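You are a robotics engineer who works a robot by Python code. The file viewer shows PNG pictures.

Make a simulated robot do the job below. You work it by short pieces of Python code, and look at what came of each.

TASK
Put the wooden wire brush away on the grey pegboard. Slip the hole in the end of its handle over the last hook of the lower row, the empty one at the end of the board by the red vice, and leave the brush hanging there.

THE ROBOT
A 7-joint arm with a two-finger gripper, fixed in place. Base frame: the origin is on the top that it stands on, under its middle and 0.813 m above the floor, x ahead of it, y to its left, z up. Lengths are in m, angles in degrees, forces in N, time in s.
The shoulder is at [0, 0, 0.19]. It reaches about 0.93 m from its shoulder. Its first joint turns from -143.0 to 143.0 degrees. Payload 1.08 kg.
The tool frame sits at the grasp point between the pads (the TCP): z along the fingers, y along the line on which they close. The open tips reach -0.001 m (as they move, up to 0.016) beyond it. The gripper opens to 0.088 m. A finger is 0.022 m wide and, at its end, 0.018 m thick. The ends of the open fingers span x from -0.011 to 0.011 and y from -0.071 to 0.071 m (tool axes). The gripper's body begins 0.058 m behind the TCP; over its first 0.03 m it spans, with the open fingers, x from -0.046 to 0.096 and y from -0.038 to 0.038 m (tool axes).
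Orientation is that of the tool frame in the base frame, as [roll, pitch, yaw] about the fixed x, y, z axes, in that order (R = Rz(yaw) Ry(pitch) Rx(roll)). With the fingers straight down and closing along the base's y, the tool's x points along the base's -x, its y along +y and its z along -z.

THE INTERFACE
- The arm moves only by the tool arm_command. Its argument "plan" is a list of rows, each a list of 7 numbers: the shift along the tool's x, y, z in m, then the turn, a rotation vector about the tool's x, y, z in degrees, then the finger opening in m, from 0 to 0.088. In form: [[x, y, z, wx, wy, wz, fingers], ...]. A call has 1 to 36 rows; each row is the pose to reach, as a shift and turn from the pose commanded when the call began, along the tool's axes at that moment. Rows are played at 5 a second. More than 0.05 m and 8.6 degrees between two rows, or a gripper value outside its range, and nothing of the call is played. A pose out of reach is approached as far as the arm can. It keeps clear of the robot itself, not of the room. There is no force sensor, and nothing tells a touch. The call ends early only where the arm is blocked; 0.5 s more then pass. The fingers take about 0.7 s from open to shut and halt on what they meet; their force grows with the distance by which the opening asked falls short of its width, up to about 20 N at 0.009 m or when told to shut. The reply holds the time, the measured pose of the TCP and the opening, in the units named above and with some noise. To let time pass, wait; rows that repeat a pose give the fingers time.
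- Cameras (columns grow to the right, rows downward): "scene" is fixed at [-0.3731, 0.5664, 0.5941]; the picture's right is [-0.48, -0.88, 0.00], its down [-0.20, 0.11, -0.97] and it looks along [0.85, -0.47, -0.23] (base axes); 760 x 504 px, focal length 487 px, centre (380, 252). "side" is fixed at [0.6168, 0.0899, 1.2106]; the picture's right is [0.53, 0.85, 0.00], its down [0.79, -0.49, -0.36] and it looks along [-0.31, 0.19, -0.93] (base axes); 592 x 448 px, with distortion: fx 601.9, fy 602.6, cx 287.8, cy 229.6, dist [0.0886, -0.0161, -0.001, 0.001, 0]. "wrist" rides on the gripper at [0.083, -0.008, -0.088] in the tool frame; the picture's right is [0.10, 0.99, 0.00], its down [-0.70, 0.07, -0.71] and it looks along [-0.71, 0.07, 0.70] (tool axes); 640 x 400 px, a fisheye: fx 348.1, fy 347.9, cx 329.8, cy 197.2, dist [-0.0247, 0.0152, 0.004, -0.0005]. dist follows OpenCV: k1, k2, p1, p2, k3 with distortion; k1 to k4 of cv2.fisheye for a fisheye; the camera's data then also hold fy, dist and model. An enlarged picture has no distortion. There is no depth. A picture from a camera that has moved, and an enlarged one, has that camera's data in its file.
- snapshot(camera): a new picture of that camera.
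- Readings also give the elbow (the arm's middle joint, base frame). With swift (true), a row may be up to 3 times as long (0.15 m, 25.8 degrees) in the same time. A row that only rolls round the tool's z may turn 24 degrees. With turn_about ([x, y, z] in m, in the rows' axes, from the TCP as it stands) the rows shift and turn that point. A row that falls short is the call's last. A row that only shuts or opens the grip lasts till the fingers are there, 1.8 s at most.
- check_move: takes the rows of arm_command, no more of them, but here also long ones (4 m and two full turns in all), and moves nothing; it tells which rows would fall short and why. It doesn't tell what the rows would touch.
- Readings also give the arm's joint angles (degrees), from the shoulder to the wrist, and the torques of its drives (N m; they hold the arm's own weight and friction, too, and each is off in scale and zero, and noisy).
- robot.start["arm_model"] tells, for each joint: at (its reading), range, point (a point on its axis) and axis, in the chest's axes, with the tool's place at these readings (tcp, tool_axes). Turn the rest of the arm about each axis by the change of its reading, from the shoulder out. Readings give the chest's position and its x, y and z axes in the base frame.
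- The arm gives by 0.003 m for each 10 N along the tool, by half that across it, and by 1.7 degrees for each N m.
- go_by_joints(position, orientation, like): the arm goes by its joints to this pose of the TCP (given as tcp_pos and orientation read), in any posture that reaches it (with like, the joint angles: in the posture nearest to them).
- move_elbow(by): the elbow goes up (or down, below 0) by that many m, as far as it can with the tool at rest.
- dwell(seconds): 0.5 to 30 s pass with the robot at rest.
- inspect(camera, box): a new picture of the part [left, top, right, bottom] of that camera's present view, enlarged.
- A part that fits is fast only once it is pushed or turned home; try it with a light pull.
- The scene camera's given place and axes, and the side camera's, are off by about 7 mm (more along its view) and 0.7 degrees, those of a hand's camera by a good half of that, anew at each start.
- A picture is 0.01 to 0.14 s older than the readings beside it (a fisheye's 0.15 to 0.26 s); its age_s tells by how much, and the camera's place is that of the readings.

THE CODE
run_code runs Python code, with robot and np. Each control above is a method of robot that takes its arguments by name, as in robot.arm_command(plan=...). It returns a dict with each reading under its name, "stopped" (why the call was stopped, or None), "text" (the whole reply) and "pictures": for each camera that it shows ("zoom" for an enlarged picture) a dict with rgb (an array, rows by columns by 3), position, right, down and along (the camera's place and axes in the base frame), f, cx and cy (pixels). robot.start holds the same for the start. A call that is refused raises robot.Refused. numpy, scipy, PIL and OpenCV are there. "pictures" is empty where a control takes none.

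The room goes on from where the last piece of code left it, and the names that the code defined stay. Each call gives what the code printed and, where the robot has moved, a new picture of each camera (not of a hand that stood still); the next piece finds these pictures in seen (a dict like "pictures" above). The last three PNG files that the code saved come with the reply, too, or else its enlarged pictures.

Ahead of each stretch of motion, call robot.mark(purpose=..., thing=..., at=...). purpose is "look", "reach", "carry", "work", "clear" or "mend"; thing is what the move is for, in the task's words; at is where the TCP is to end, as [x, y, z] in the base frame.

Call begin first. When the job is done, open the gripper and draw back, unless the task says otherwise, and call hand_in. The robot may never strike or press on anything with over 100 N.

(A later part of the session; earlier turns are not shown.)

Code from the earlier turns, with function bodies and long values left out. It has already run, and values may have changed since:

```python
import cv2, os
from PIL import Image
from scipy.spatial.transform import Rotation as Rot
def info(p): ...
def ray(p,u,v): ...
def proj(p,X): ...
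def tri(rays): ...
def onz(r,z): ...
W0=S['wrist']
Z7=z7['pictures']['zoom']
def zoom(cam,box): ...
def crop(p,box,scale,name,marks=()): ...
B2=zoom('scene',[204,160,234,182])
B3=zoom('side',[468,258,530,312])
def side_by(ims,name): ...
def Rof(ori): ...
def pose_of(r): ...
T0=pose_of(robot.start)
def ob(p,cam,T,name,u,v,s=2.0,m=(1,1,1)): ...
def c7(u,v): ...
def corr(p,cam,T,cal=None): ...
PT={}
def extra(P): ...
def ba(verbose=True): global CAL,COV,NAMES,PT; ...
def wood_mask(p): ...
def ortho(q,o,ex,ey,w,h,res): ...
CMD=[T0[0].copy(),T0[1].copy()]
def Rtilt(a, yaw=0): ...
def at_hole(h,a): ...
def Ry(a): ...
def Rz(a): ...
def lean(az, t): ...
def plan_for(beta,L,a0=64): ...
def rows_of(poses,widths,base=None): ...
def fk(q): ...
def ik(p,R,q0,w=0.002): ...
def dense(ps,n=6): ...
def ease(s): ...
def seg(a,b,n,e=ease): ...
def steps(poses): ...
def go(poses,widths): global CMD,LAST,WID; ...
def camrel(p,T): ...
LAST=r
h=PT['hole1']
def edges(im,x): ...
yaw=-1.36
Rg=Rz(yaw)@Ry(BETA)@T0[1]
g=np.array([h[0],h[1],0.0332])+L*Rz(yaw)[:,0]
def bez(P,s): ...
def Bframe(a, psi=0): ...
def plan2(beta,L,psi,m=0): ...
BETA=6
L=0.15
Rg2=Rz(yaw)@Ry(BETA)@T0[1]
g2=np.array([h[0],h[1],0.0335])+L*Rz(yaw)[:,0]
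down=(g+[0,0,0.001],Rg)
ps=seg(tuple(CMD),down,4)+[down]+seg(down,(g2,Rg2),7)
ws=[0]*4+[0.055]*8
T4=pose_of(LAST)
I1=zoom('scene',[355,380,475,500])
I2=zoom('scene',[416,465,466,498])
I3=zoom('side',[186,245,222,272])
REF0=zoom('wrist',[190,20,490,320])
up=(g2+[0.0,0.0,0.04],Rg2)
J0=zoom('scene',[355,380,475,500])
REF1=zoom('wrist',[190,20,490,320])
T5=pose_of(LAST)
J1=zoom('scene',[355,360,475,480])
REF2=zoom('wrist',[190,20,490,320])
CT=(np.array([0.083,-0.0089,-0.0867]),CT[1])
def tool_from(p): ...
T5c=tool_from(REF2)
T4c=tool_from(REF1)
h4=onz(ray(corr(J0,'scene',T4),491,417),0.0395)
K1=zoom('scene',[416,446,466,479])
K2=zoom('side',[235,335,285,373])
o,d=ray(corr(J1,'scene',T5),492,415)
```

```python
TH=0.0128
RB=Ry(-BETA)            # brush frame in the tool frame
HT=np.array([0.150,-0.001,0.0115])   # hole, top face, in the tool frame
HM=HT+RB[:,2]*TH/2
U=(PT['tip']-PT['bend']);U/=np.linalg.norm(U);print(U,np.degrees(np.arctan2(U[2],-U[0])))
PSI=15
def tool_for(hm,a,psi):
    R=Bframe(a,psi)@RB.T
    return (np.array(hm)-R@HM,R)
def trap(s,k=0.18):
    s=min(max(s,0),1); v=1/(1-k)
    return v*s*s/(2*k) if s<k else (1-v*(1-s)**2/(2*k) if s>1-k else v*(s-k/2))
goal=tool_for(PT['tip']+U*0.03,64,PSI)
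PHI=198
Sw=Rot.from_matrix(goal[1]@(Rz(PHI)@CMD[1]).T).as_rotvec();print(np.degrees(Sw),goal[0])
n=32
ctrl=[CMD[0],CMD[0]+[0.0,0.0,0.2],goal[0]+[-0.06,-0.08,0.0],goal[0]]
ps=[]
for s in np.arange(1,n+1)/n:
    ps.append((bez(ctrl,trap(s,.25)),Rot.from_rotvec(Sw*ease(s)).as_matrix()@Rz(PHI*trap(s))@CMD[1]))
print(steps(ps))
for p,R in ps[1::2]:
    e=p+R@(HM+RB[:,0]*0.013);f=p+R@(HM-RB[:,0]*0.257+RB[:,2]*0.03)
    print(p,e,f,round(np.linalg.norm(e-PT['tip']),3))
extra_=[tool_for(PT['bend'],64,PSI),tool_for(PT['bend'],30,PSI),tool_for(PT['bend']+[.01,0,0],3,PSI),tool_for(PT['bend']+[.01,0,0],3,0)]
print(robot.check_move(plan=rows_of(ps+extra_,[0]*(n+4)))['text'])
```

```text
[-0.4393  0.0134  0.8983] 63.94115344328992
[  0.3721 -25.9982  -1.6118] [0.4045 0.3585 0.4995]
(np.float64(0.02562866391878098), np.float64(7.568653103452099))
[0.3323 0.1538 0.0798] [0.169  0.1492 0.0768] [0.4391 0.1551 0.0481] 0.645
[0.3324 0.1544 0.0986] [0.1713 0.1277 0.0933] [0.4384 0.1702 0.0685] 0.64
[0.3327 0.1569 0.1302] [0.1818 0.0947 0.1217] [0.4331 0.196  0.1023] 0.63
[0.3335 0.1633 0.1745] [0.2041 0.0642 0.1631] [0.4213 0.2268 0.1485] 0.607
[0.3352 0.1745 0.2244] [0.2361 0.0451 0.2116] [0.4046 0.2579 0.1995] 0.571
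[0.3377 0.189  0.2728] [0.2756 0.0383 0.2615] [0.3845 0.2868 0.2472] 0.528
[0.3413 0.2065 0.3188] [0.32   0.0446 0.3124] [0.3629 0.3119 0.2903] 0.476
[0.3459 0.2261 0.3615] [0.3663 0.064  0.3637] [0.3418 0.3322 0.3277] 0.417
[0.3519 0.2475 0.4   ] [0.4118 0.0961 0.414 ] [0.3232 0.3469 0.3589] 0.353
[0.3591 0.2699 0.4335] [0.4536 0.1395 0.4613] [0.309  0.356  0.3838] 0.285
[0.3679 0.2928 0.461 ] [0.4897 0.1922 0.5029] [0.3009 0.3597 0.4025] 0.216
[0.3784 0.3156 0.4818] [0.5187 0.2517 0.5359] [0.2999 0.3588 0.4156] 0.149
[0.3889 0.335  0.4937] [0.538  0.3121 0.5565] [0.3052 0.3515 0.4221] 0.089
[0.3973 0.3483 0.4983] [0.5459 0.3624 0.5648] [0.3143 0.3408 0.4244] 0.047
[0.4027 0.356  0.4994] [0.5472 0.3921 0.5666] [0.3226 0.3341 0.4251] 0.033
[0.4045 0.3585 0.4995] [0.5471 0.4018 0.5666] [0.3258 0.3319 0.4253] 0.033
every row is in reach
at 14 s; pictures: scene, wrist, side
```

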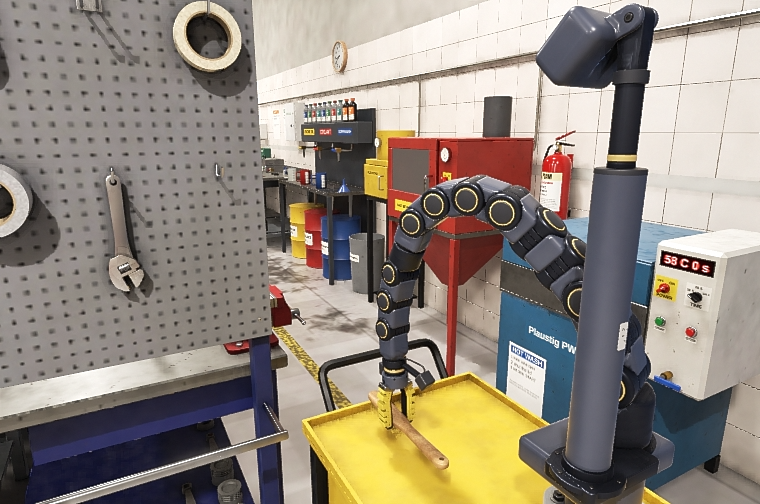

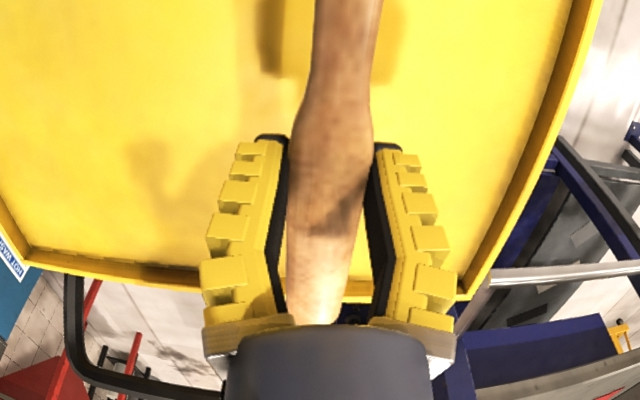

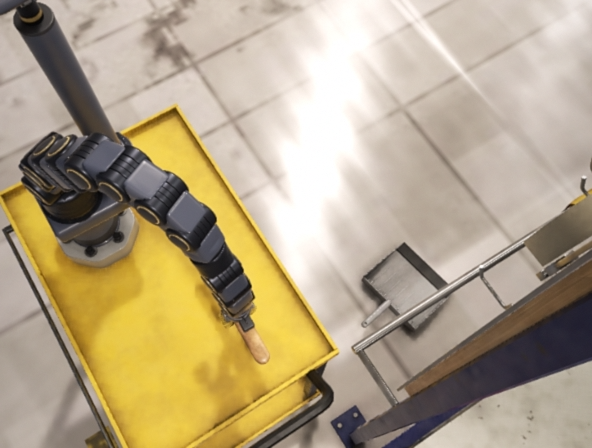

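```python
robot.mark(purpose='carry',thing='wooden wire brush',at=[float(x) for x in goal[0]])
r=go(ps,0.0)
```

```text
time_s: 21.0
tcp_pos: [0.4051, 0.359, 0.4972]
orientation: [172.7, -31.0, 17.1]
width: 0.0207
joint angles: [-46.8, 13.9, -2.9, 3.7, -19.1, 33.5, -151.0]
joint torques: [0.17, -10.7, 0.21, -3.89, -0.67, -0.71, 0.02]
elbow: [0.1742, 0.2214, 0.6129]
joints allow a turn about the tool's z of: [260.0, -20.0]
chest position: [0.0001, -0.0012, 0.2746]
chest axes: [[1.0, 0.0, 0.0], [0.0, 1.0, 0.0], [0.0, 0.0, 1.0]]
stopped None err mm [ 0.5586  0.4827 -2.2594] deg [ 0.2503  0.0797 -0.2177]
at 21 s; pictures: scene, wrist, side
```

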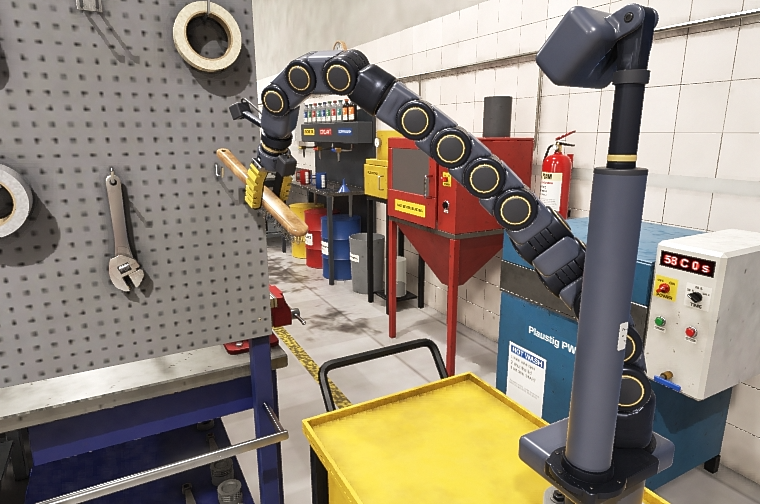

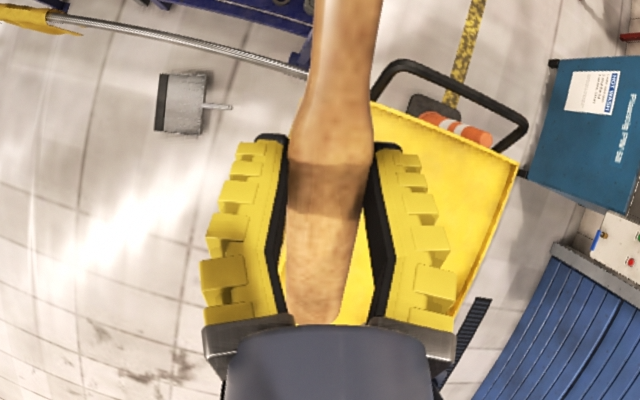

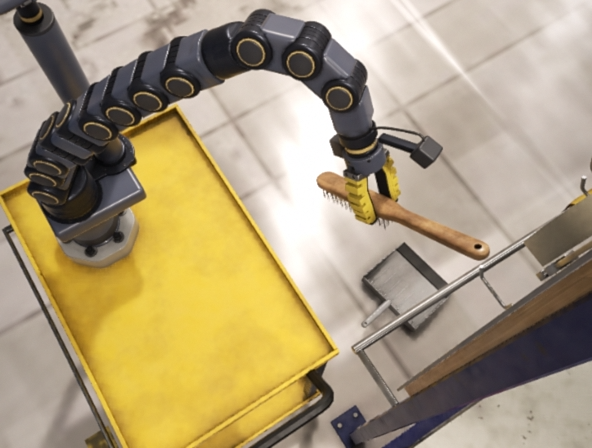

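```python
SB=[195,140,255,180];DB=[452,228,520,280]
def look(tag=''):
    s=zoom('scene',SB);d=zoom('side',DB);wv=zoom('wrist',[190,20,490,320])
    Image.fromarray(s['rgb']).save('c1.png');Image.fromarray(d['rgb']).save('c2.png')
    T=tool_from(wv);print('tool(cam)-cmd mm',(T[0]-CMD[0])*1000,np.degrees(Rot.from_matrix(T[1]@CMD[1].T).as_rotvec()))
    return s,d,wv,T
s1,d1,w1,Tc1=look()
side_by([REF2['rgb'],w1['rgb']],'c3.png')
for nm,q in(('scene',corr(s1,'scene',T0)),('side',corr(d1,'side',T0))):
    print(nm,'tip',proj(q,PT['tip']),'bend',proj(q,PT['bend']),'hole pred',proj(q,Tc1[0]+Tc1[1]@HT))
```

```text
tool(cam)-cmd mm [-1.2624 -1.1608 -0.0841] [ 0.4279 -0.057  -0.0269]
scene tip [342.7153 341.9393] bend [342.5112 462.7274] hole pred [358.0044 111.6185]
side tip [258.9256 331.3593] bend [258.8762 424.0195] hole pred [242.6954 151.6405]
at 21 s; pictures: c1.png, c2.png, c3.png
```

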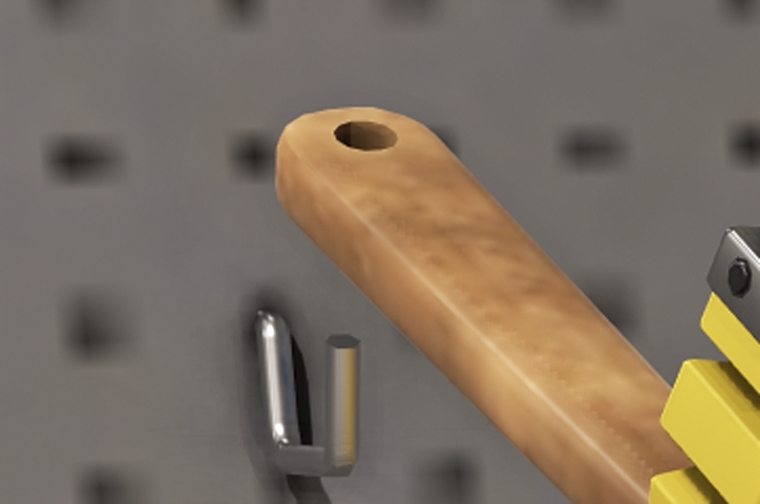

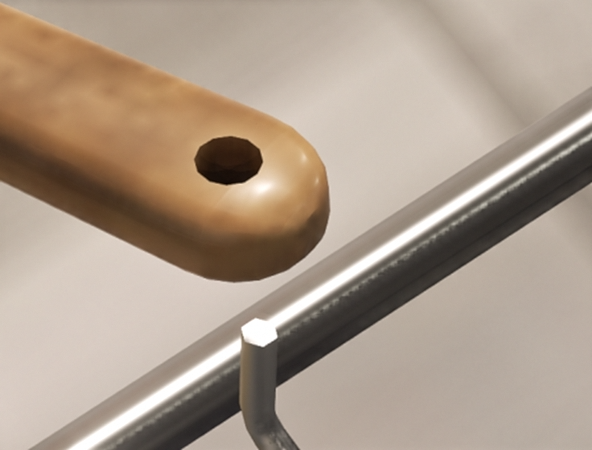

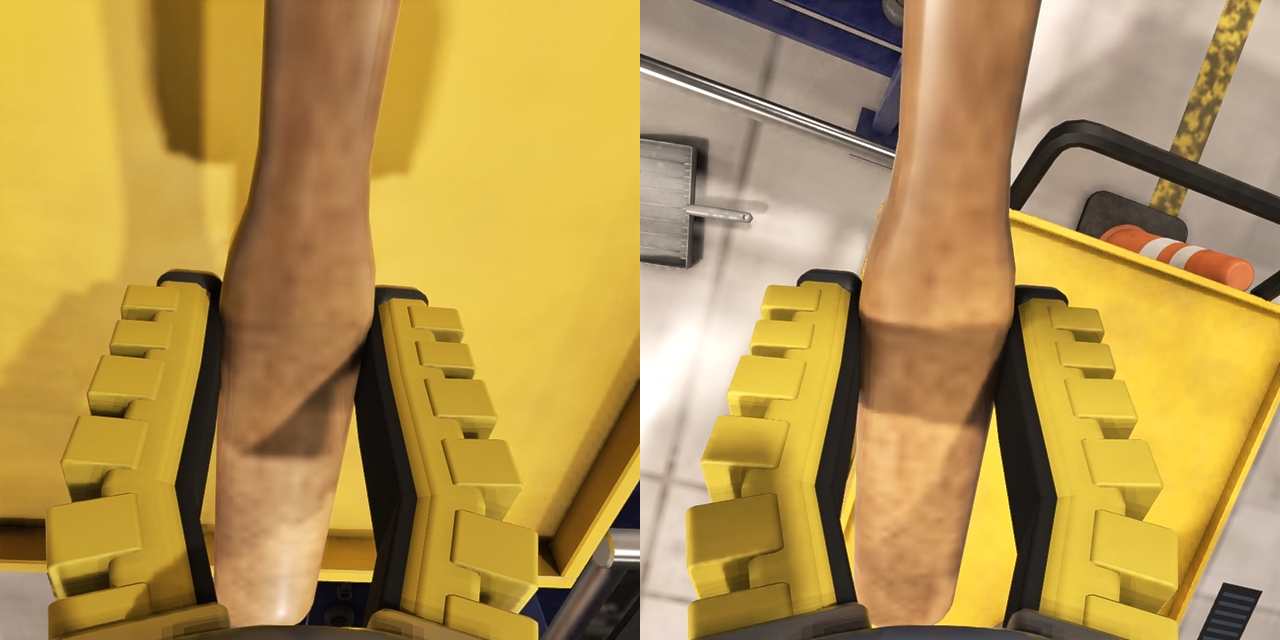

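```python
def tri2(s,a,d,b): return tri([ray(corr(s,'scene',T0),*a),ray(corr(d,'side',T0),*b)])
def circle(C,n,r,k=48):
    a=np.cross(n,[0,1,0]);a/=np.linalg.norm(a);b=np.cross(n,a)
    return [C+r*(np.cos(t)*a+np.sin(t)*b) for t in np.linspace(0,2*np.pi,k,endpoint=False)]
def overlay(p,cam,curves,box,scale):
    q=corr(p,cam,T0);l,t,r_,b_=box
    im=cv2.resize(np.ascontiguousarray(p['rgb'][t:b_,l:r_]),None,fx=scale,fy=scale,interpolation=cv2.INTER_CUBIC)
    for col,pts in curves:
        for X in pts:
            u,v=proj(q,X);cv2.circle(im,(int(round((u-l+.5)*scale-.5)),int(round((v-t+.5)*scale-.5))),1,col,-1)
    return im
Xh,e=tri2(s1,(366,136),d1,(229,160));Xt,e2=tri2(s1,(343.5,341.5),d1,(259,332))
print(Xh,e,Xt,e2,PT['tip']);print('hole in tool',Tc1[1].T@(Xh-Tc1[0]))
nB=-(Tc1[1]@RB)[:,2];print('normal',nB)
rel=Xh-Xt;print('along',rel@U,'off',rel-U*(rel@U))
wire=[PT['tip']+(PT['bend']-PT['tip'])*s for s in np.linspace(0,1,15)]+[PT['bend']+(PT['root']-PT['bend'])*s for s in np.linspace(0,1,25)]
cv=[((0,255,0),circle(Xh,nB,0.00425)),((0,0,255),circle(Xh-nB*TH,nB,0.00425)),((255,0,0),wire+circle(Xt,U,0.0024,20))]
Image.fromarray(overlay(s1,'scene',cv,(240,80,480,500),3)).save('c1.png');Image.fromarray(overlay(d1,'side',cv,(140,90,380,450),3)).save('c2.png')
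```

```text
[0.5312 0.396  0.5638] [1.1510267732774727e-05, 1.1510267732659125e-05] [0.549  0.3979 0.5342] [1.899909075146984e-06, 1.8999090753421823e-06] [0.549  0.398  0.5341]
hole in tool [ 0.1476 -0.0008  0.0141]
normal [-0.4393 -0.0065  0.8983]
along 0.034434573186465214 off [-0.0027 -0.0024 -0.0013]
at 21 s; pictures: c1.png, c2.png
```

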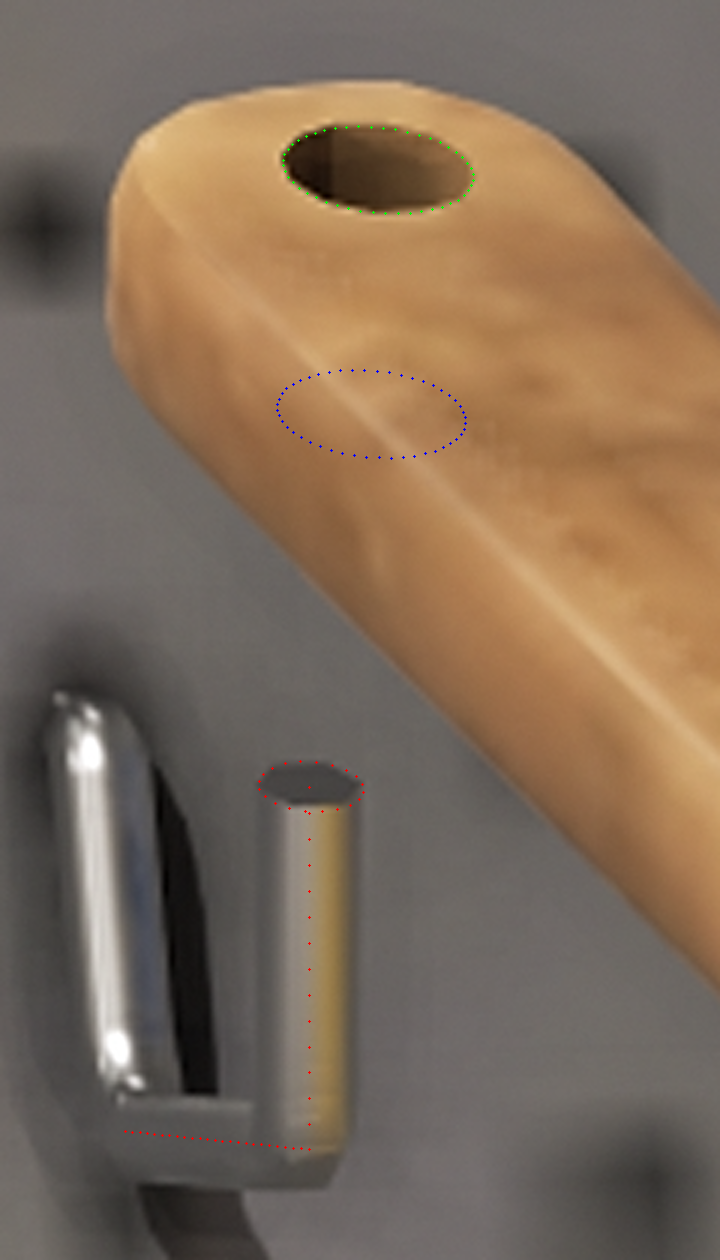

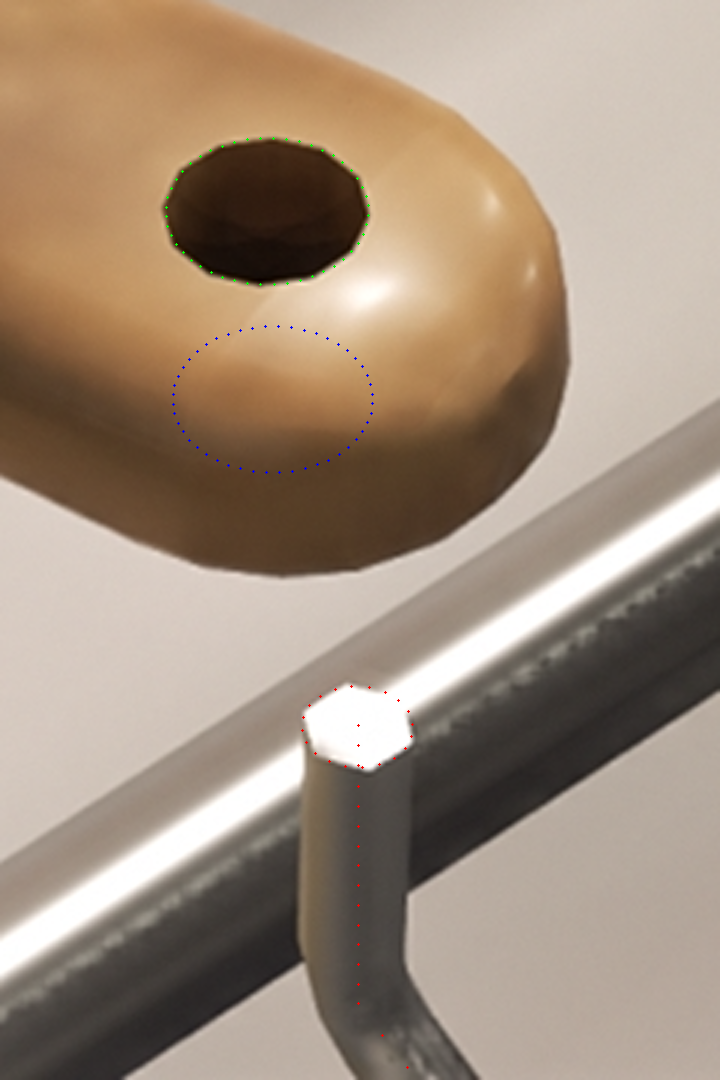

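```python
def plane(p,cam,a,b):
    q=corr(p,cam,T0);o,d1_=ray(q,*a);o,d2_=ray(q,*b);n=np.cross(d1_,d2_);return n/np.linalg.norm(n),o
def sub_edges(p,rows,x0,x1):
    out=[]
    for v in rows:
        g_=p['rgb'][v-2:v+3,x0:x1].astype(float).mean(0); gr=np.linalg.norm(np.gradient(g_,axis=0),axis=1)
        out.append((v,np.round(gr).astype(int)))
    return out
Image.fromarray(np.hstack([crop(B2,(390,170,470,370),4,'c1.png'),cv2.resize(crop(B3,(115,40,195,200),5,'c1.png'),(400,800))])).save('c1.png')
n1,_=plane(s1,'scene',(343.0,341.5),(340.8,456));n2,_=plane(d1,'side',(259.3,332),(257.5,402))
u=np.cross(n1,n2);u*=np.sign(u[2])/np.linalg.norm(u);print(n1,n2,u,np.degrees(np.arctan2(u[2],-u[0])))
n3,_=plane(Z7,'wrist',c7(858,466),c7(590,180));print(n3)
for nn in ([n1,n3],[n2,n3],[n1,n2,n3]):
    u=np.linalg.svd(np.array(nn))[2][-1];u*=np.sign(u[2]);print(u,np.degrees(np.arctan2(u[2],-u[0])))
m1,_=plane(B3,'side',(170,183),(330,395));m2,_=plane(Z7,'wrist',c7(200,118),c7(510,149))
u=np.cross(m1,m2);u*=-np.sign(u[0])/np.linalg.norm(u);print('arm',u,np.degrees(np.arctan2(u[2],-u[0])))
```

```text
[0.1905 0.9771 0.0949] [-0.6208 -0.734  -0.2755] [-0.3931 -0.0127  0.9194] 66.84900917279768
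[-0.689   0.6497 -0.3212]
[-0.4262 -0.0048  0.9046] 64.77358864426064
[-0.4151  0.0095  0.9097] 65.47445776840249
[-0.4166  0.0013  0.9091] 65.38094779292037
arm [-0.9977 -0.014   0.0669] 3.835688668558867
at 21 s; pictures: c1.png
```

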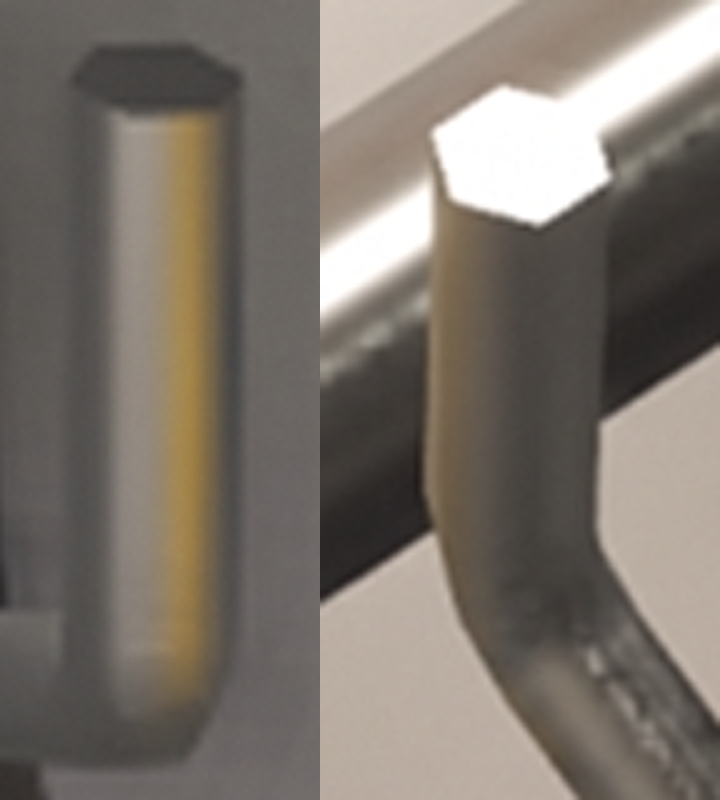

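```python
from scipy.optimize import minimize
U=np.array([-np.cos(np.radians(65)),-0.003,np.sin(np.radians(65))]);U/=np.linalg.norm(U)
V=np.array([-0.9977,-0.012,0.069]);V/=np.linalg.norm(V)
TIP=Xt.copy()
for nm,(mm,o) in (('side',plane(B3,'side',(170,183),(330,395))),('wrist',plane(Z7,'wrist',c7(200,118),c7(510,149))),('scene',plane(B2,'scene',(365,339.5),(400,341.5)))):
    print(nm,'tip length',((TIP-o)@mm)/(U@mm))
LT=0.0202
APEX=TIP-U*LT;print(APEX)
def wire2(rho=0.004):
    th=np.radians(61);tl=rho*np.tan(th/2)
    u=np.array([U[0],U[2]]);v=np.array([V[0],V[2]])
    A=u*tl;B=-v*tl
    P=[u*s for s in np.arange(LT,tl,-0.0002)]+[(1-s)**2*A+s*s*B for s in np.linspace(0,1,25)]+[-v*s for s in np.arange(tl+.0002,0.04,0.0002)]
    return np.array(P)
def clear(c,a,W,D=0.0085,r=0.00235):
    a=np.radians(a);n=np.array([-np.cos(a),np.sin(a)]);e=np.array([np.sin(a),np.cos(a)])
    q=W-c;x=np.abs(q@e);z=np.abs(q@n)
    dx=D/2-x;dz=z-TH/2
    dist=np.where(dz>0,np.where(dx>0,np.hypot(dx,dz),dz),dx)
    return dist.min()-r
W=wire2()
PATH=[]
for a in (65,62,58,54,50,46,42,38,34.5,31,27,23,19,15,11,7,4):
    ar=np.radians(a);n=np.array([-np.cos(ar),np.sin(ar)]);e=np.array([np.sin(ar),np.cos(ar)])
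    out=[]
    for s in np.arange(-0.008,0.0081,0.001):
        best=max((clear(n*s+e*o,a,W),o) for o in np.arange(-0.002,0.005,0.0001))
        out.append(best[0]*1000)
    print(a,np.round(out,1))
```

```text
side tip length 0.021402180703178293
wrist tip length 0.01972314979236176
scene tip length 0.019821062492792127
[0.5576 0.398  0.5158]
65 [-19.1 -17.3 -15.6 -13.6 -11.9 -10.1  -8.2  -6.5  -4.7  -2.9  -2.2  -1.6
  -1.   -0.4   0.2   0.8   1.3]
62 [-16.2 -14.5 -13.  -11.3  -9.8  -8.3  -6.6  -5.   -3.3  -2.4  -1.8  -1.3
  -0.7  -0.2   0.4   0.9   1.5]
58 [-12.9 -11.6 -10.2  -8.9  -7.4  -6.1  -4.7  -3.4  -2.4  -1.9  -1.4  -0.9
  -0.4   0.1   0.6   1.1   1.1]
54 [-10.3  -9.1  -7.9  -6.7  -5.6  -4.4  -3.1  -2.3  -1.9  -1.4  -0.9  -0.5
  -0.    0.5   0.8   0.7   0.6]
50 [-8.  -7.  -6.  -5.  -4.  -2.8 -2.3 -1.9 -1.4 -1.  -0.6 -0.2  0.3  0.5
  0.4  0.2  0.2]
46 [-6.2 -5.2 -4.3 -3.3 -2.5 -2.1 -1.8 -1.4 -1.  -0.6 -0.2  0.2  0.3  0.1
 -0.1 -0.2 -0.4]
42 [-4.4 -3.6 -2.8 -2.3 -1.9 -1.6 -1.3 -0.9 -0.6 -0.2  0.1  0.1 -0.1 -0.3
 -0.5 -0.7 -0.9]
38 [-2.9 -2.3 -2.  -1.7 -1.4 -1.1 -0.8 -0.5 -0.2  0.1 -0.1 -0.3 -0.6 -0.8
 -1.1 -1.3 -1.4]
34.5 [-2.  -1.8 -1.5 -1.3 -1.  -0.7 -0.5 -0.2  0.1 -0.2 -0.5 -0.7 -1.  -1.3
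 -1.5 -1.8 -1.9]
31 [-1.5 -1.3 -1.1 -0.8 -0.6 -0.3 -0.1  0.1 -0.2 -0.5 -0.8 -1.1 -1.4 -1.7
 -2.  -2.3 -2.8]
27 [-0.9 -0.7 -0.5 -0.3 -0.1  0.1  0.1 -0.2 -0.6 -0.9 -1.3 -1.6 -1.9 -2.3
 -2.8 -3.7 -4.4]
23 [-0.4 -0.2 -0.1  0.1  0.3  0.2 -0.2 -0.6 -1.  -1.4 -1.8 -2.1 -2.5 -3.4
 -4.3 -5.2 -6. ]
19 [ 0.1  0.2  0.4  0.5  0.3 -0.2 -0.6 -1.  -1.4 -1.9 -2.3 -2.8 -3.8 -5.
 -6.  -7.  -7.7]
15 [ 0.6  0.7  0.8  0.5 -0.  -0.5 -0.9 -1.4 -1.9 -2.3 -3.2 -4.4 -5.5 -6.7
 -7.9 -8.7 -8.7]
11 [ 1.1  1.2  0.7  0.2 -0.3 -0.8 -1.4 -1.9 -2.3 -3.2 -4.7 -6.  -7.4 -8.7
 -9.5 -9.5 -9.5]
7 [  1.5   0.9   0.4  -0.2  -0.7  -1.3  -1.8  -2.3  -3.4  -4.9  -6.6  -8.1
  -9.8 -10.3 -10.3 -10.3 -10.3]
4 [  1.4   0.8   0.2  -0.4  -1.   -1.6  -2.2  -2.9  -4.7  -6.5  -8.2 -10.
 -10.9 -10.9 -10.9 -10.9 -10.9]
at 21 s; pictures: none, as the robot has not moved
```

```python
def set_hole(Xh,Tc):
    global HT,HM,BIAS
    HT=Tc[1].T@(Xh-Tc[0]);HM=HT+RB[:,2]*TH/2
    BIAS=(Tc[0]-CMD[0],Tc[1]@CMD[1].T)
def cmd_for(hm,a,psi):
    p,R=tool_for(hm,a,psi);return (p-BIAS[0],BIAS[1].T@R)
set_hole(Xh,Tc1)
tg=cmd_for(TIP+U*(TH/2+0.004),64,PSI)
ps=seg(tuple(CMD),tg,5);print(tg[0]-CMD[0],steps(ps))
robot.mark(purpose='carry',thing='wooden wire brush',at=[float(x) for x in tg[0]])
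r=go(ps,0.0)
SB=[195,150,255,190];DB=[452,245,530,305]
s2,d2,w2_,Tc2=look()
for nm,q in(('scene',corr(s2,'scene',T0)),('side',corr(d2,'side',T0))):
    print(nm,'tip',proj(q,TIP),'hole pred',proj(q,Tc2[0]+Tc2[1]@HT),'want',proj(q,TIP+U*(TH+.004)))
```

```text
[ 0.0106  0.0014 -0.014 ] (np.float64(0.00522339345102834), np.float64(0.12801606560844667))
time_s: 22.3
tcp_pos: [0.4155, 0.3606, 0.4849]
orientation: [171.9, -31.0, 17.6]
width: 0.0207
joint angles: [-46.2, 14.3, -2.9, 4.1, -19.4, 32.7, -150.9]
joint torques: [0.19, -10.75, 0.18, -3.8, -0.63, -0.71, -0.02]
elbow: [0.1782, 0.2244, 0.6046]
joints allow a turn about the tool's z of: [270.0, -20.0]
chest position: [0.0001, -0.0012, 0.2746]
chest axes: [[1.0, 0.0, 0.0], [0.0, 1.0, 0.0], [0.0, 0.0, 1.0]]
stopped None err mm [ 0.3475  0.7319 -0.5244] deg [ 0.0239 -0.1835 -0.156 ]
tool(cam)-cmd mm [-1.7969 -1.6824  0.5461] [ 0.1563 -0.2293 -0.1635]
scene tip [343.2626 215.7896] hole pred [349.1936 105.5125] want [344.9605 110.9192]
side tip [227.8691 160.3029] hole pred [223.839   88.7652] want [227.9089  92.5767]
at 22 s; pictures: scene, wrist, side, c1.png, c2.png
```

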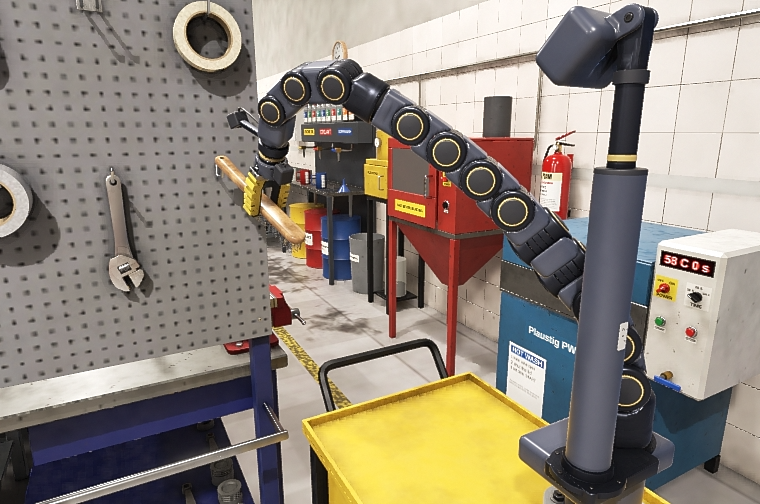

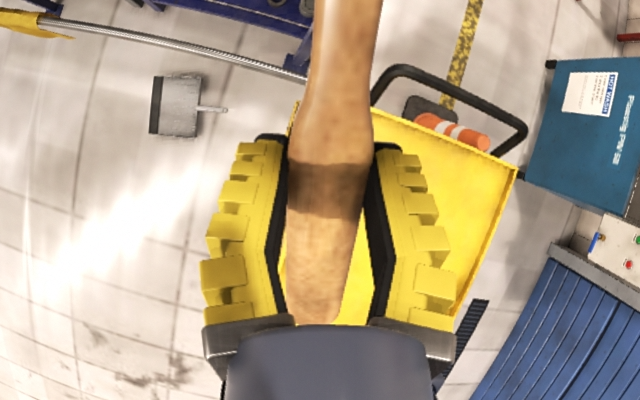

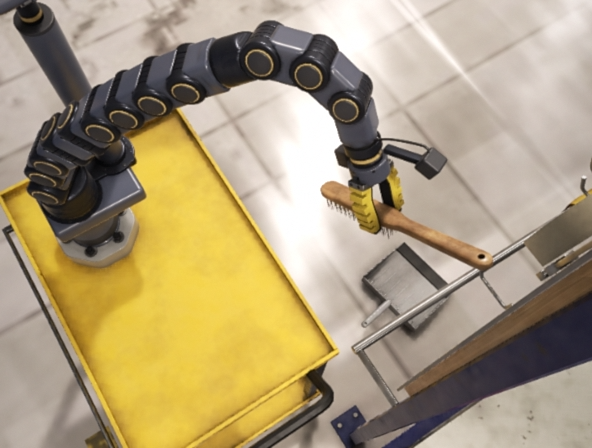

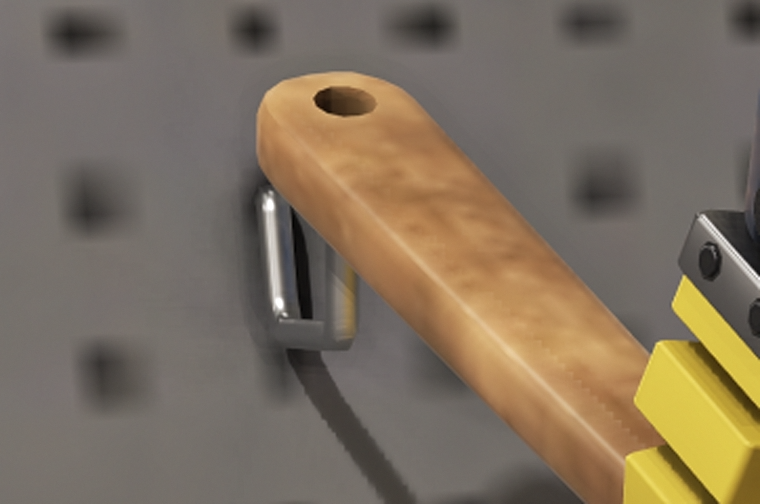

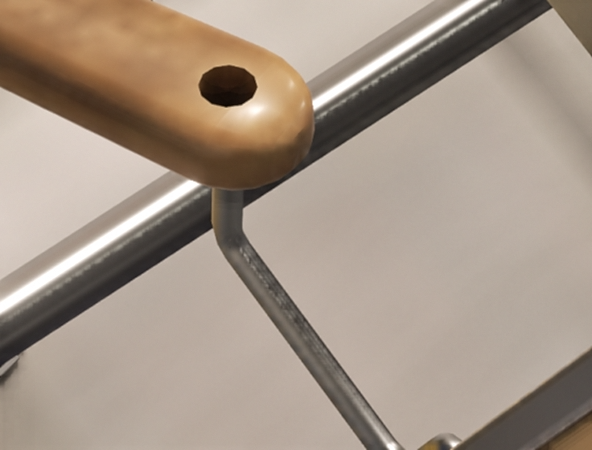

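```python
def meas(s,a,d,b,Tc):
    Xh,e=tri2(s,a,d,b);nB=-(Tc[1]@RB)[:,2]
    rel=Xh-TIP;mid=Xh-nB*TH/2
    print('hole top',Xh,'res',np.round(e[0]*1000,2),'in tool',Tc[1].T@(Xh-Tc[0]),'normal',nB)
    print('top along tip mm',rel@U*1000,'off mm',(rel-U*(rel@U))*1000,'| mid - apex mm',(mid-APEX)*1000)
    return Xh
Xh=meas(s2,(344.5,101),d2,(228,86),Tc2)
```

```text
hole top [0.5412 0.3979 0.5507] res 0.06 in tool [ 0.1481 -0.0013  0.0136] normal [-0.4411  0.0053  0.8975]
top along tip mm 18.338260659985675 off mm [-0.0624  0.0816 -0.0288] | mid - apex mm [-13.5265  -0.068   29.1548]
at 22 s; pictures: none, as the robot has not moved
```

```python
set_hole(Xh,Tc2)
tg=cmd_for(APEX+U*0.010,63.5,PSI)
ps=seg(tuple(CMD),tg,8);print(tg[0]-CMD[0],steps(ps))
robot.mark(purpose='carry',thing='wooden wire brush',at=[float(x) for x in tg[0]])
r=go(ps,0.0)
s3,d3,w3,Tc3=look()
def pred(s,d,Tc):
    for nm,q in(('scene',corr(s,'scene',T0)),('side',corr(d,'side',T0))):
        print(nm,'tip',proj(q,TIP),'hole pred',proj(q,Tc[0]+Tc[1]@HT))
pred(s3,d3,Tc3)
```

```text
[ 0.0097  0.     -0.021 ] (np.float64(0.004254327735221726), np.float64(0.0821913567294607))
time_s: 24.1
tcp_pos: [0.424, 0.36, 0.4642]
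orientation: [171.9, -31.0, 17.6]
width: 0.0207
joint angles: [-45.8, 14.0, -2.7, 6.0, -19.1, 30.5, -149.6]
joint torques: [-0.11, -10.89, 0.06, -4.28, -0.62, -0.65, 0.05]
elbow: [0.1865, 0.2217, 0.6023]
joints allow a turn about the tool's z of: [320.0, -20.0]
chest position: [0.0001, -0.0012, 0.2746]
chest axes: [[1.0, 0.0, 0.0], [0.0, 1.0, 0.0], [0.0, 0.0, 1.0]]
stopped None err mm [-0.89    0.1281 -0.1971] deg [-0.2479  0.1441 -0.2948]
tool(cam)-cmd mm [-1.2843 -0.1014 -0.6899] [-0.0812 -0.0374 -0.3508]
scene tip [343.2626 215.7896] hole pred [332.6287 252.5374]
side tip [227.8691 160.3029] hole pred [234.3375 177.9999]
at 24 s; pictures: scene, wrist, side, c1.png, c2.png
```

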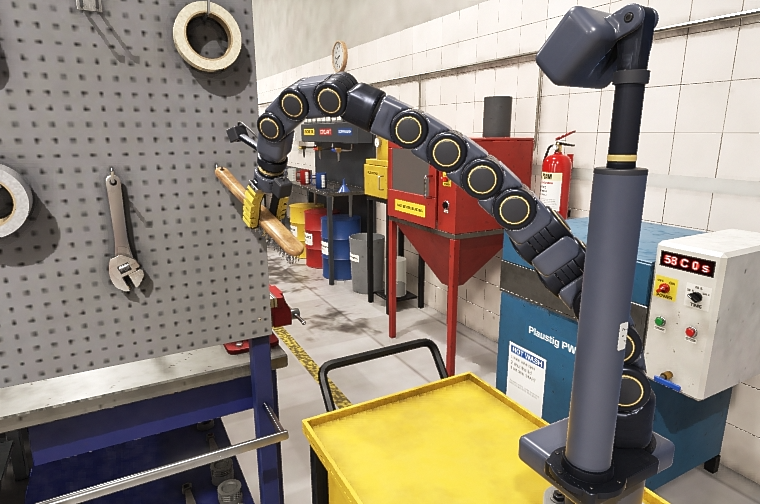

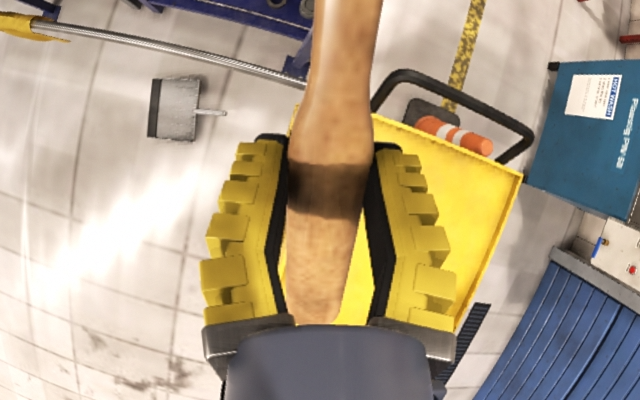

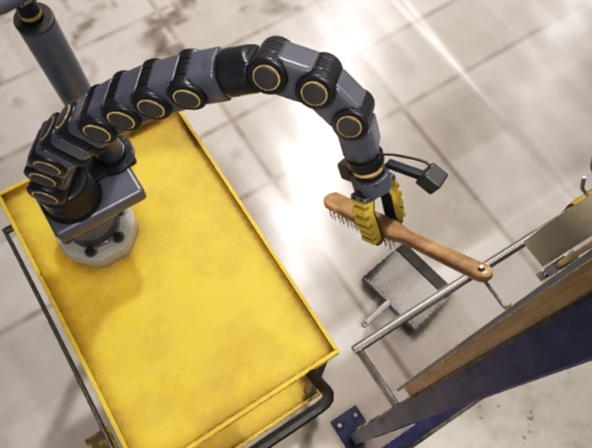

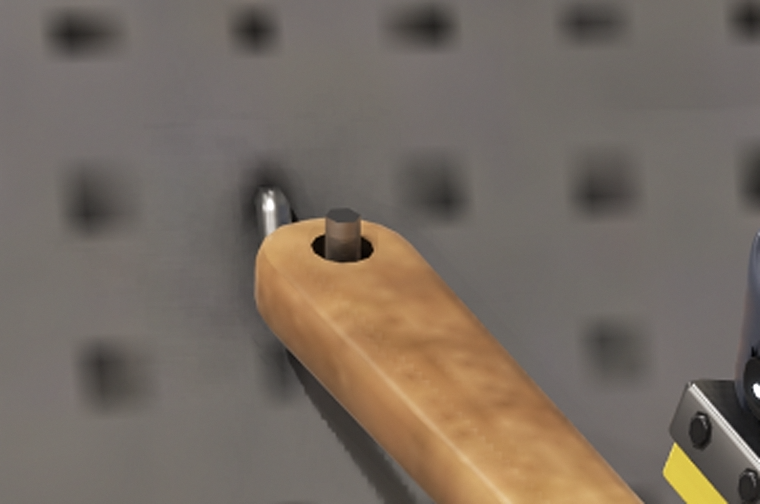

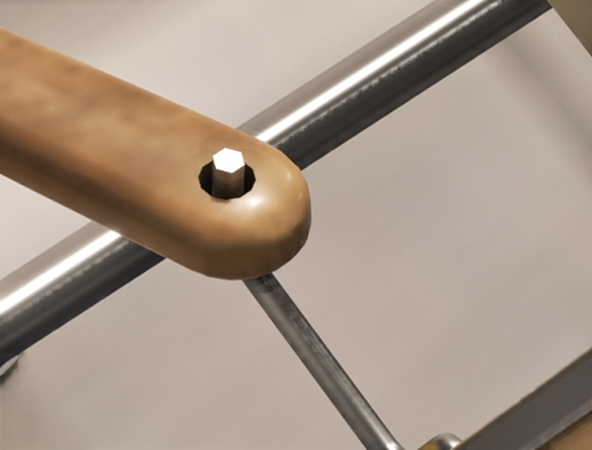

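```python
Xh=meas(s3,(342.5,247.5),d3,(227.5,179),tuple(CMD))
set_hole(Xh,tuple(CMD))
tabA=[63.5,58,54,50,46,42,38,34.5,31,27,23,19,15,11,7,4]
tabS=[9.6,7.4,6.1,4.9,3.7,2.5,1.2,0,-1.2,-2.5,-3.7,-4.9,-6.1,-7.4,-9,-10.5]
tabO=[]
for a,s in zip(tabA,tabS):
    ar=np.radians(a);n=np.array([-np.cos(ar),np.sin(ar)]);e=np.array([np.sin(ar),np.cos(ar)])
    best=max((clear(n*s/1000+e*o,a,W),o) for o in np.arange(-0.002,0.005,0.0001));tabO.append(best[1]*1000);print(a,s,np.round(np.array(best)*1000,2))
def hole_at(a):
    s=np.interp(a,tabA[::-1],tabS[::-1])/1000;o=np.interp(a,tabA[::-1],tabO[::-1])/1000
    ar=np.radians(a);return APEX+s*np.array([-np.cos(ar),0,np.sin(ar)])+o*np.array([np.sin(ar),0,np.cos(ar)])
def bend_poses(a0,a1,n,psi0,psi1):
    ps=[cmd_for(hole_at(a0+(a1-a0)*trap(s,.25)),a0+(a1-a0)*trap(s,.25),psi0+(psi1-psi0)*trap(s,.25)) for s in np.arange(0,n+1)/n]
    # blend the start mismatch away
    dp=CMD[0]-ps[0][0];dr=Rot.from_matrix(CMD[1]@ps[0][1].T).as_rotvec();print('start mismatch',dp*1000,np.degrees(dr))
    return [(p+dp*max(0,1-i/4),Rot.from_rotvec(dr*max(0,1-i/4)).as_matrix()@R) for i,(p,R) in enumerate(ps)][1:]
ps=bend_poses(63.5,46,9,PSI,PSI);print(steps(ps))
robot.mark(purpose='carry',thing='wooden wire brush',at=[float(x) for x in ps[-1][0]])
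r=go(ps,0.0)
s4,d4,w4,Tc4=look();pred(s4,d4,tuple(CMD))
```

```text
hole top [0.5509 0.398  0.5295] res 0.01 in tool [0.1463 0.0004 0.0128] normal [-0.4426  0.0012  0.8967]
top along tip mm -5.054262173322102 off mm [-0.2406  0.1149 -0.1118] | mid - apex mm [-3.8087  0.0619  7.8759]
63.5 9.6 [1.68 0.3 ]
58 7.4 [1.15 1.  ]
54 6.1 [0.81 1.4 ]
50 4.9 [0.55 1.8 ]
46 3.7 [0.32 2.1 ]
42 2.5 [0.16 2.3 ]
38 1.2 [0.09 2.4 ]
34.5 0 [0.1 2.4]
31 -1.2 [0.09 2.4 ]
27 -2.5 [0.16 2.3 ]
23 -3.7 [0.32 2.1 ]
19 -4.9 [0.55 1.8 ]
15 -6.1 [0.8 1.4]
11 -7.4 [1.15 1.  ]
7 -9 [1.53 0.5 ]
4 -10.5 [1.89 0.  ]
start mismatch [ 0.0759 -0.4684 -0.2305] [-0.1563  0.2293  0.1635]
(np.float64(0.0072664081258703205), np.float64(2.650516650869883))
time_s: 26.3
tcp_pos: [0.4511, 0.3602, 0.4231]
orientation: [164.3, -48.0, 22.6]
width: 0.0207
joint angles: [-38.8, 11.1, -9.9, 14.7, -25.9, 18.6, -131.9]
joint torques: [-0.42, -9.13, 0.6, -2.06, -0.53, 0.08, 0.02]
elbow: [0.1569, 0.2241, 0.5861]
joints allow a turn about the tool's z of: [310.0, -40.0]
chest position: [0.0001, -0.0012, 0.2746]
chest axes: [[1.0, 0.0, 0.0], [0.0, 1.0, 0.0], [0.0, 0.0, 1.0]]
stopped None err mm [-0.6523 -0.1403 -0.9862] deg [-0.0596 -0.0842 -0.0954]
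tool(cam)-cmd mm [-1.6395 -0.2564 -1.0632] [-0.0535 -0.236   0.0258]
scene tip [343.2626 215.7896] hole pred [343.9816 281.3481]
side tip [227.8691 160.3029] hole pred [222.2682 194.3584]
at 26 s; pictures: scene, wrist, side, c1.png, c2.png
```

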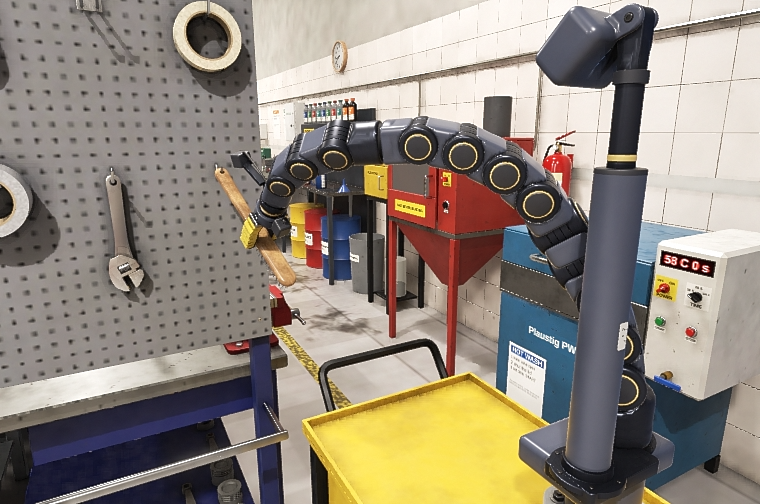

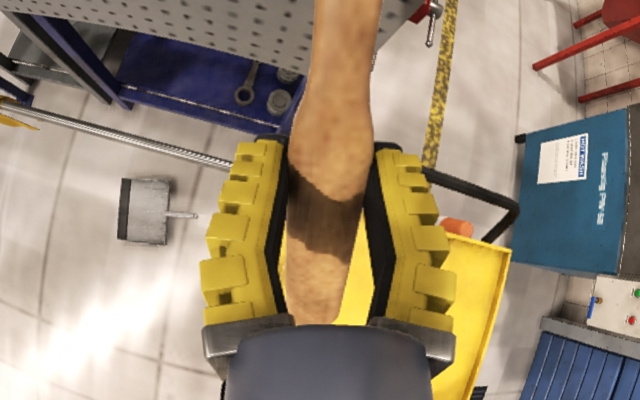

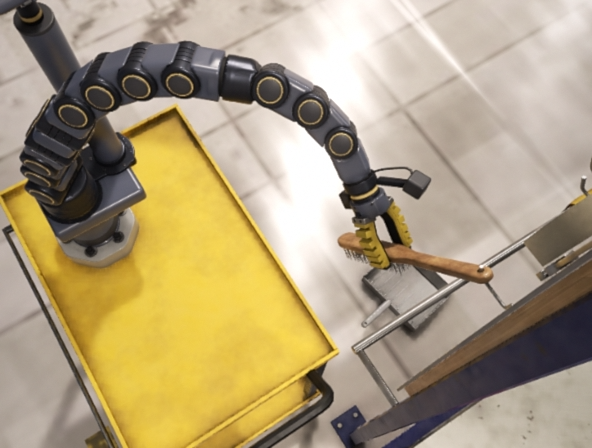

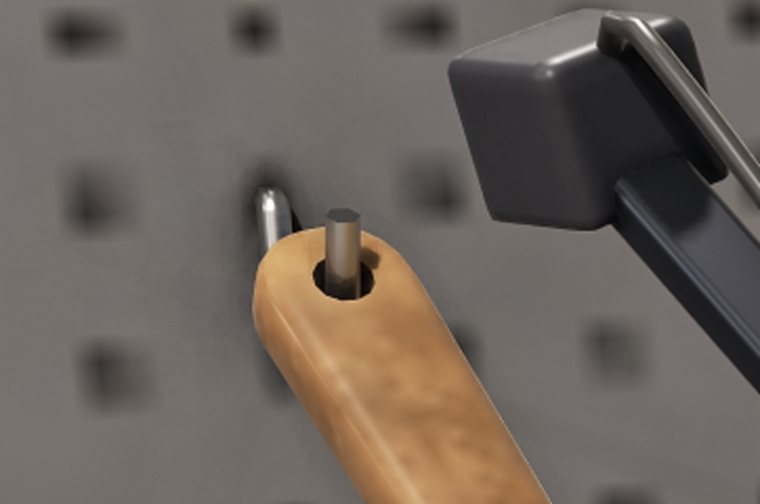

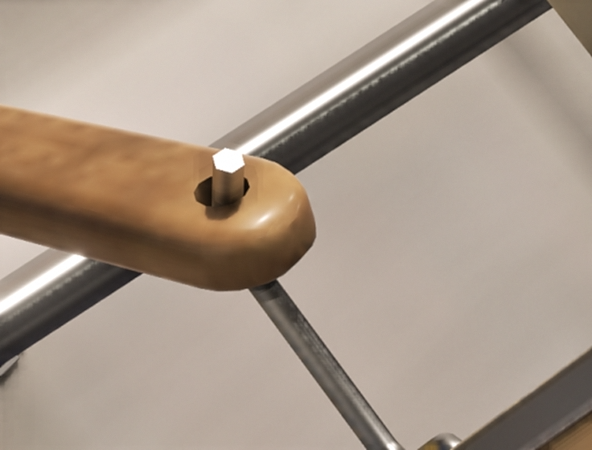

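```python
Xh=meas(s4,(343.5,279),d4,(222,192),tuple(CMD))
ps=bend_poses(46,22,13,PSI,PSI-3);print(steps(ps))
ck=robot.check_move(plan=rows_of(ps,[0]*len(ps)))['text'];print(ck)
if 'every row' in ck:
    robot.mark(purpose='carry',thing='wooden wire brush',at=[float(x) for x in ps[-1][0]])
    r=go(ps,0.0)
    s5,d5,w5,Tc5=look();pred(s5,d5,tuple(CMD))
    side_by([w3['rgb'],w5['rgb']],'c3.png')
```

```text
hole top [0.5517 0.3981 0.5249] res 0.05 in tool [0.1464 0.0003 0.0123] normal [-0.6947 -0.      0.7193]
top along tip mm -9.547611496309187 off mm [-1.3385  0.1273 -0.6237] | mid - apex mm [-1.3946  0.0953  4.4268]
start mismatch [0. 0. 0.] [0. 0. 0.]
(np.float64(0.006929905821152357), np.float64(2.480691756632618))
every row is in reach
time_s: 29.4
tcp_pos: [0.5042, 0.3681, 0.3841]
orientation: [144.9, -70.4, 38.2]
width: 0.0207
joint angles: [-14.2, 12.2, -30.3, 14.2, -37.7, 13.6, -94.5]
joint torques: [0.15, -2.0, 1.73, 2.69, -0.18, 0.31, 0.03]
elbow: [0.1615, 0.2519, 0.4963]
joints allow a turn about the tool's z of: [270.0, -90.0]
chest position: [0.0001, -0.0012, 0.2746]
chest axes: [[1.0, 0.0, 0.0], [0.0, 1.0, 0.0], [0.0, 0.0, 1.0]]
stopped None err mm [-0.4673  0.2788 -0.2821] deg [ 0.0092 -0.1969  0.178 ]
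tool(cam)-cmd mm [-2.5177 -0.7158 -0.4487] [ 0.1886 -0.2677  0.054 ]
scene tip [343.2626 215.7896] hole pred [341.7386 320.5062]
side tip [227.8691 160.3029] hole pred [227.1949 226.1886]
at 29 s; pictures: scene, wrist, side, c1.png, c2.png, c3.png
```

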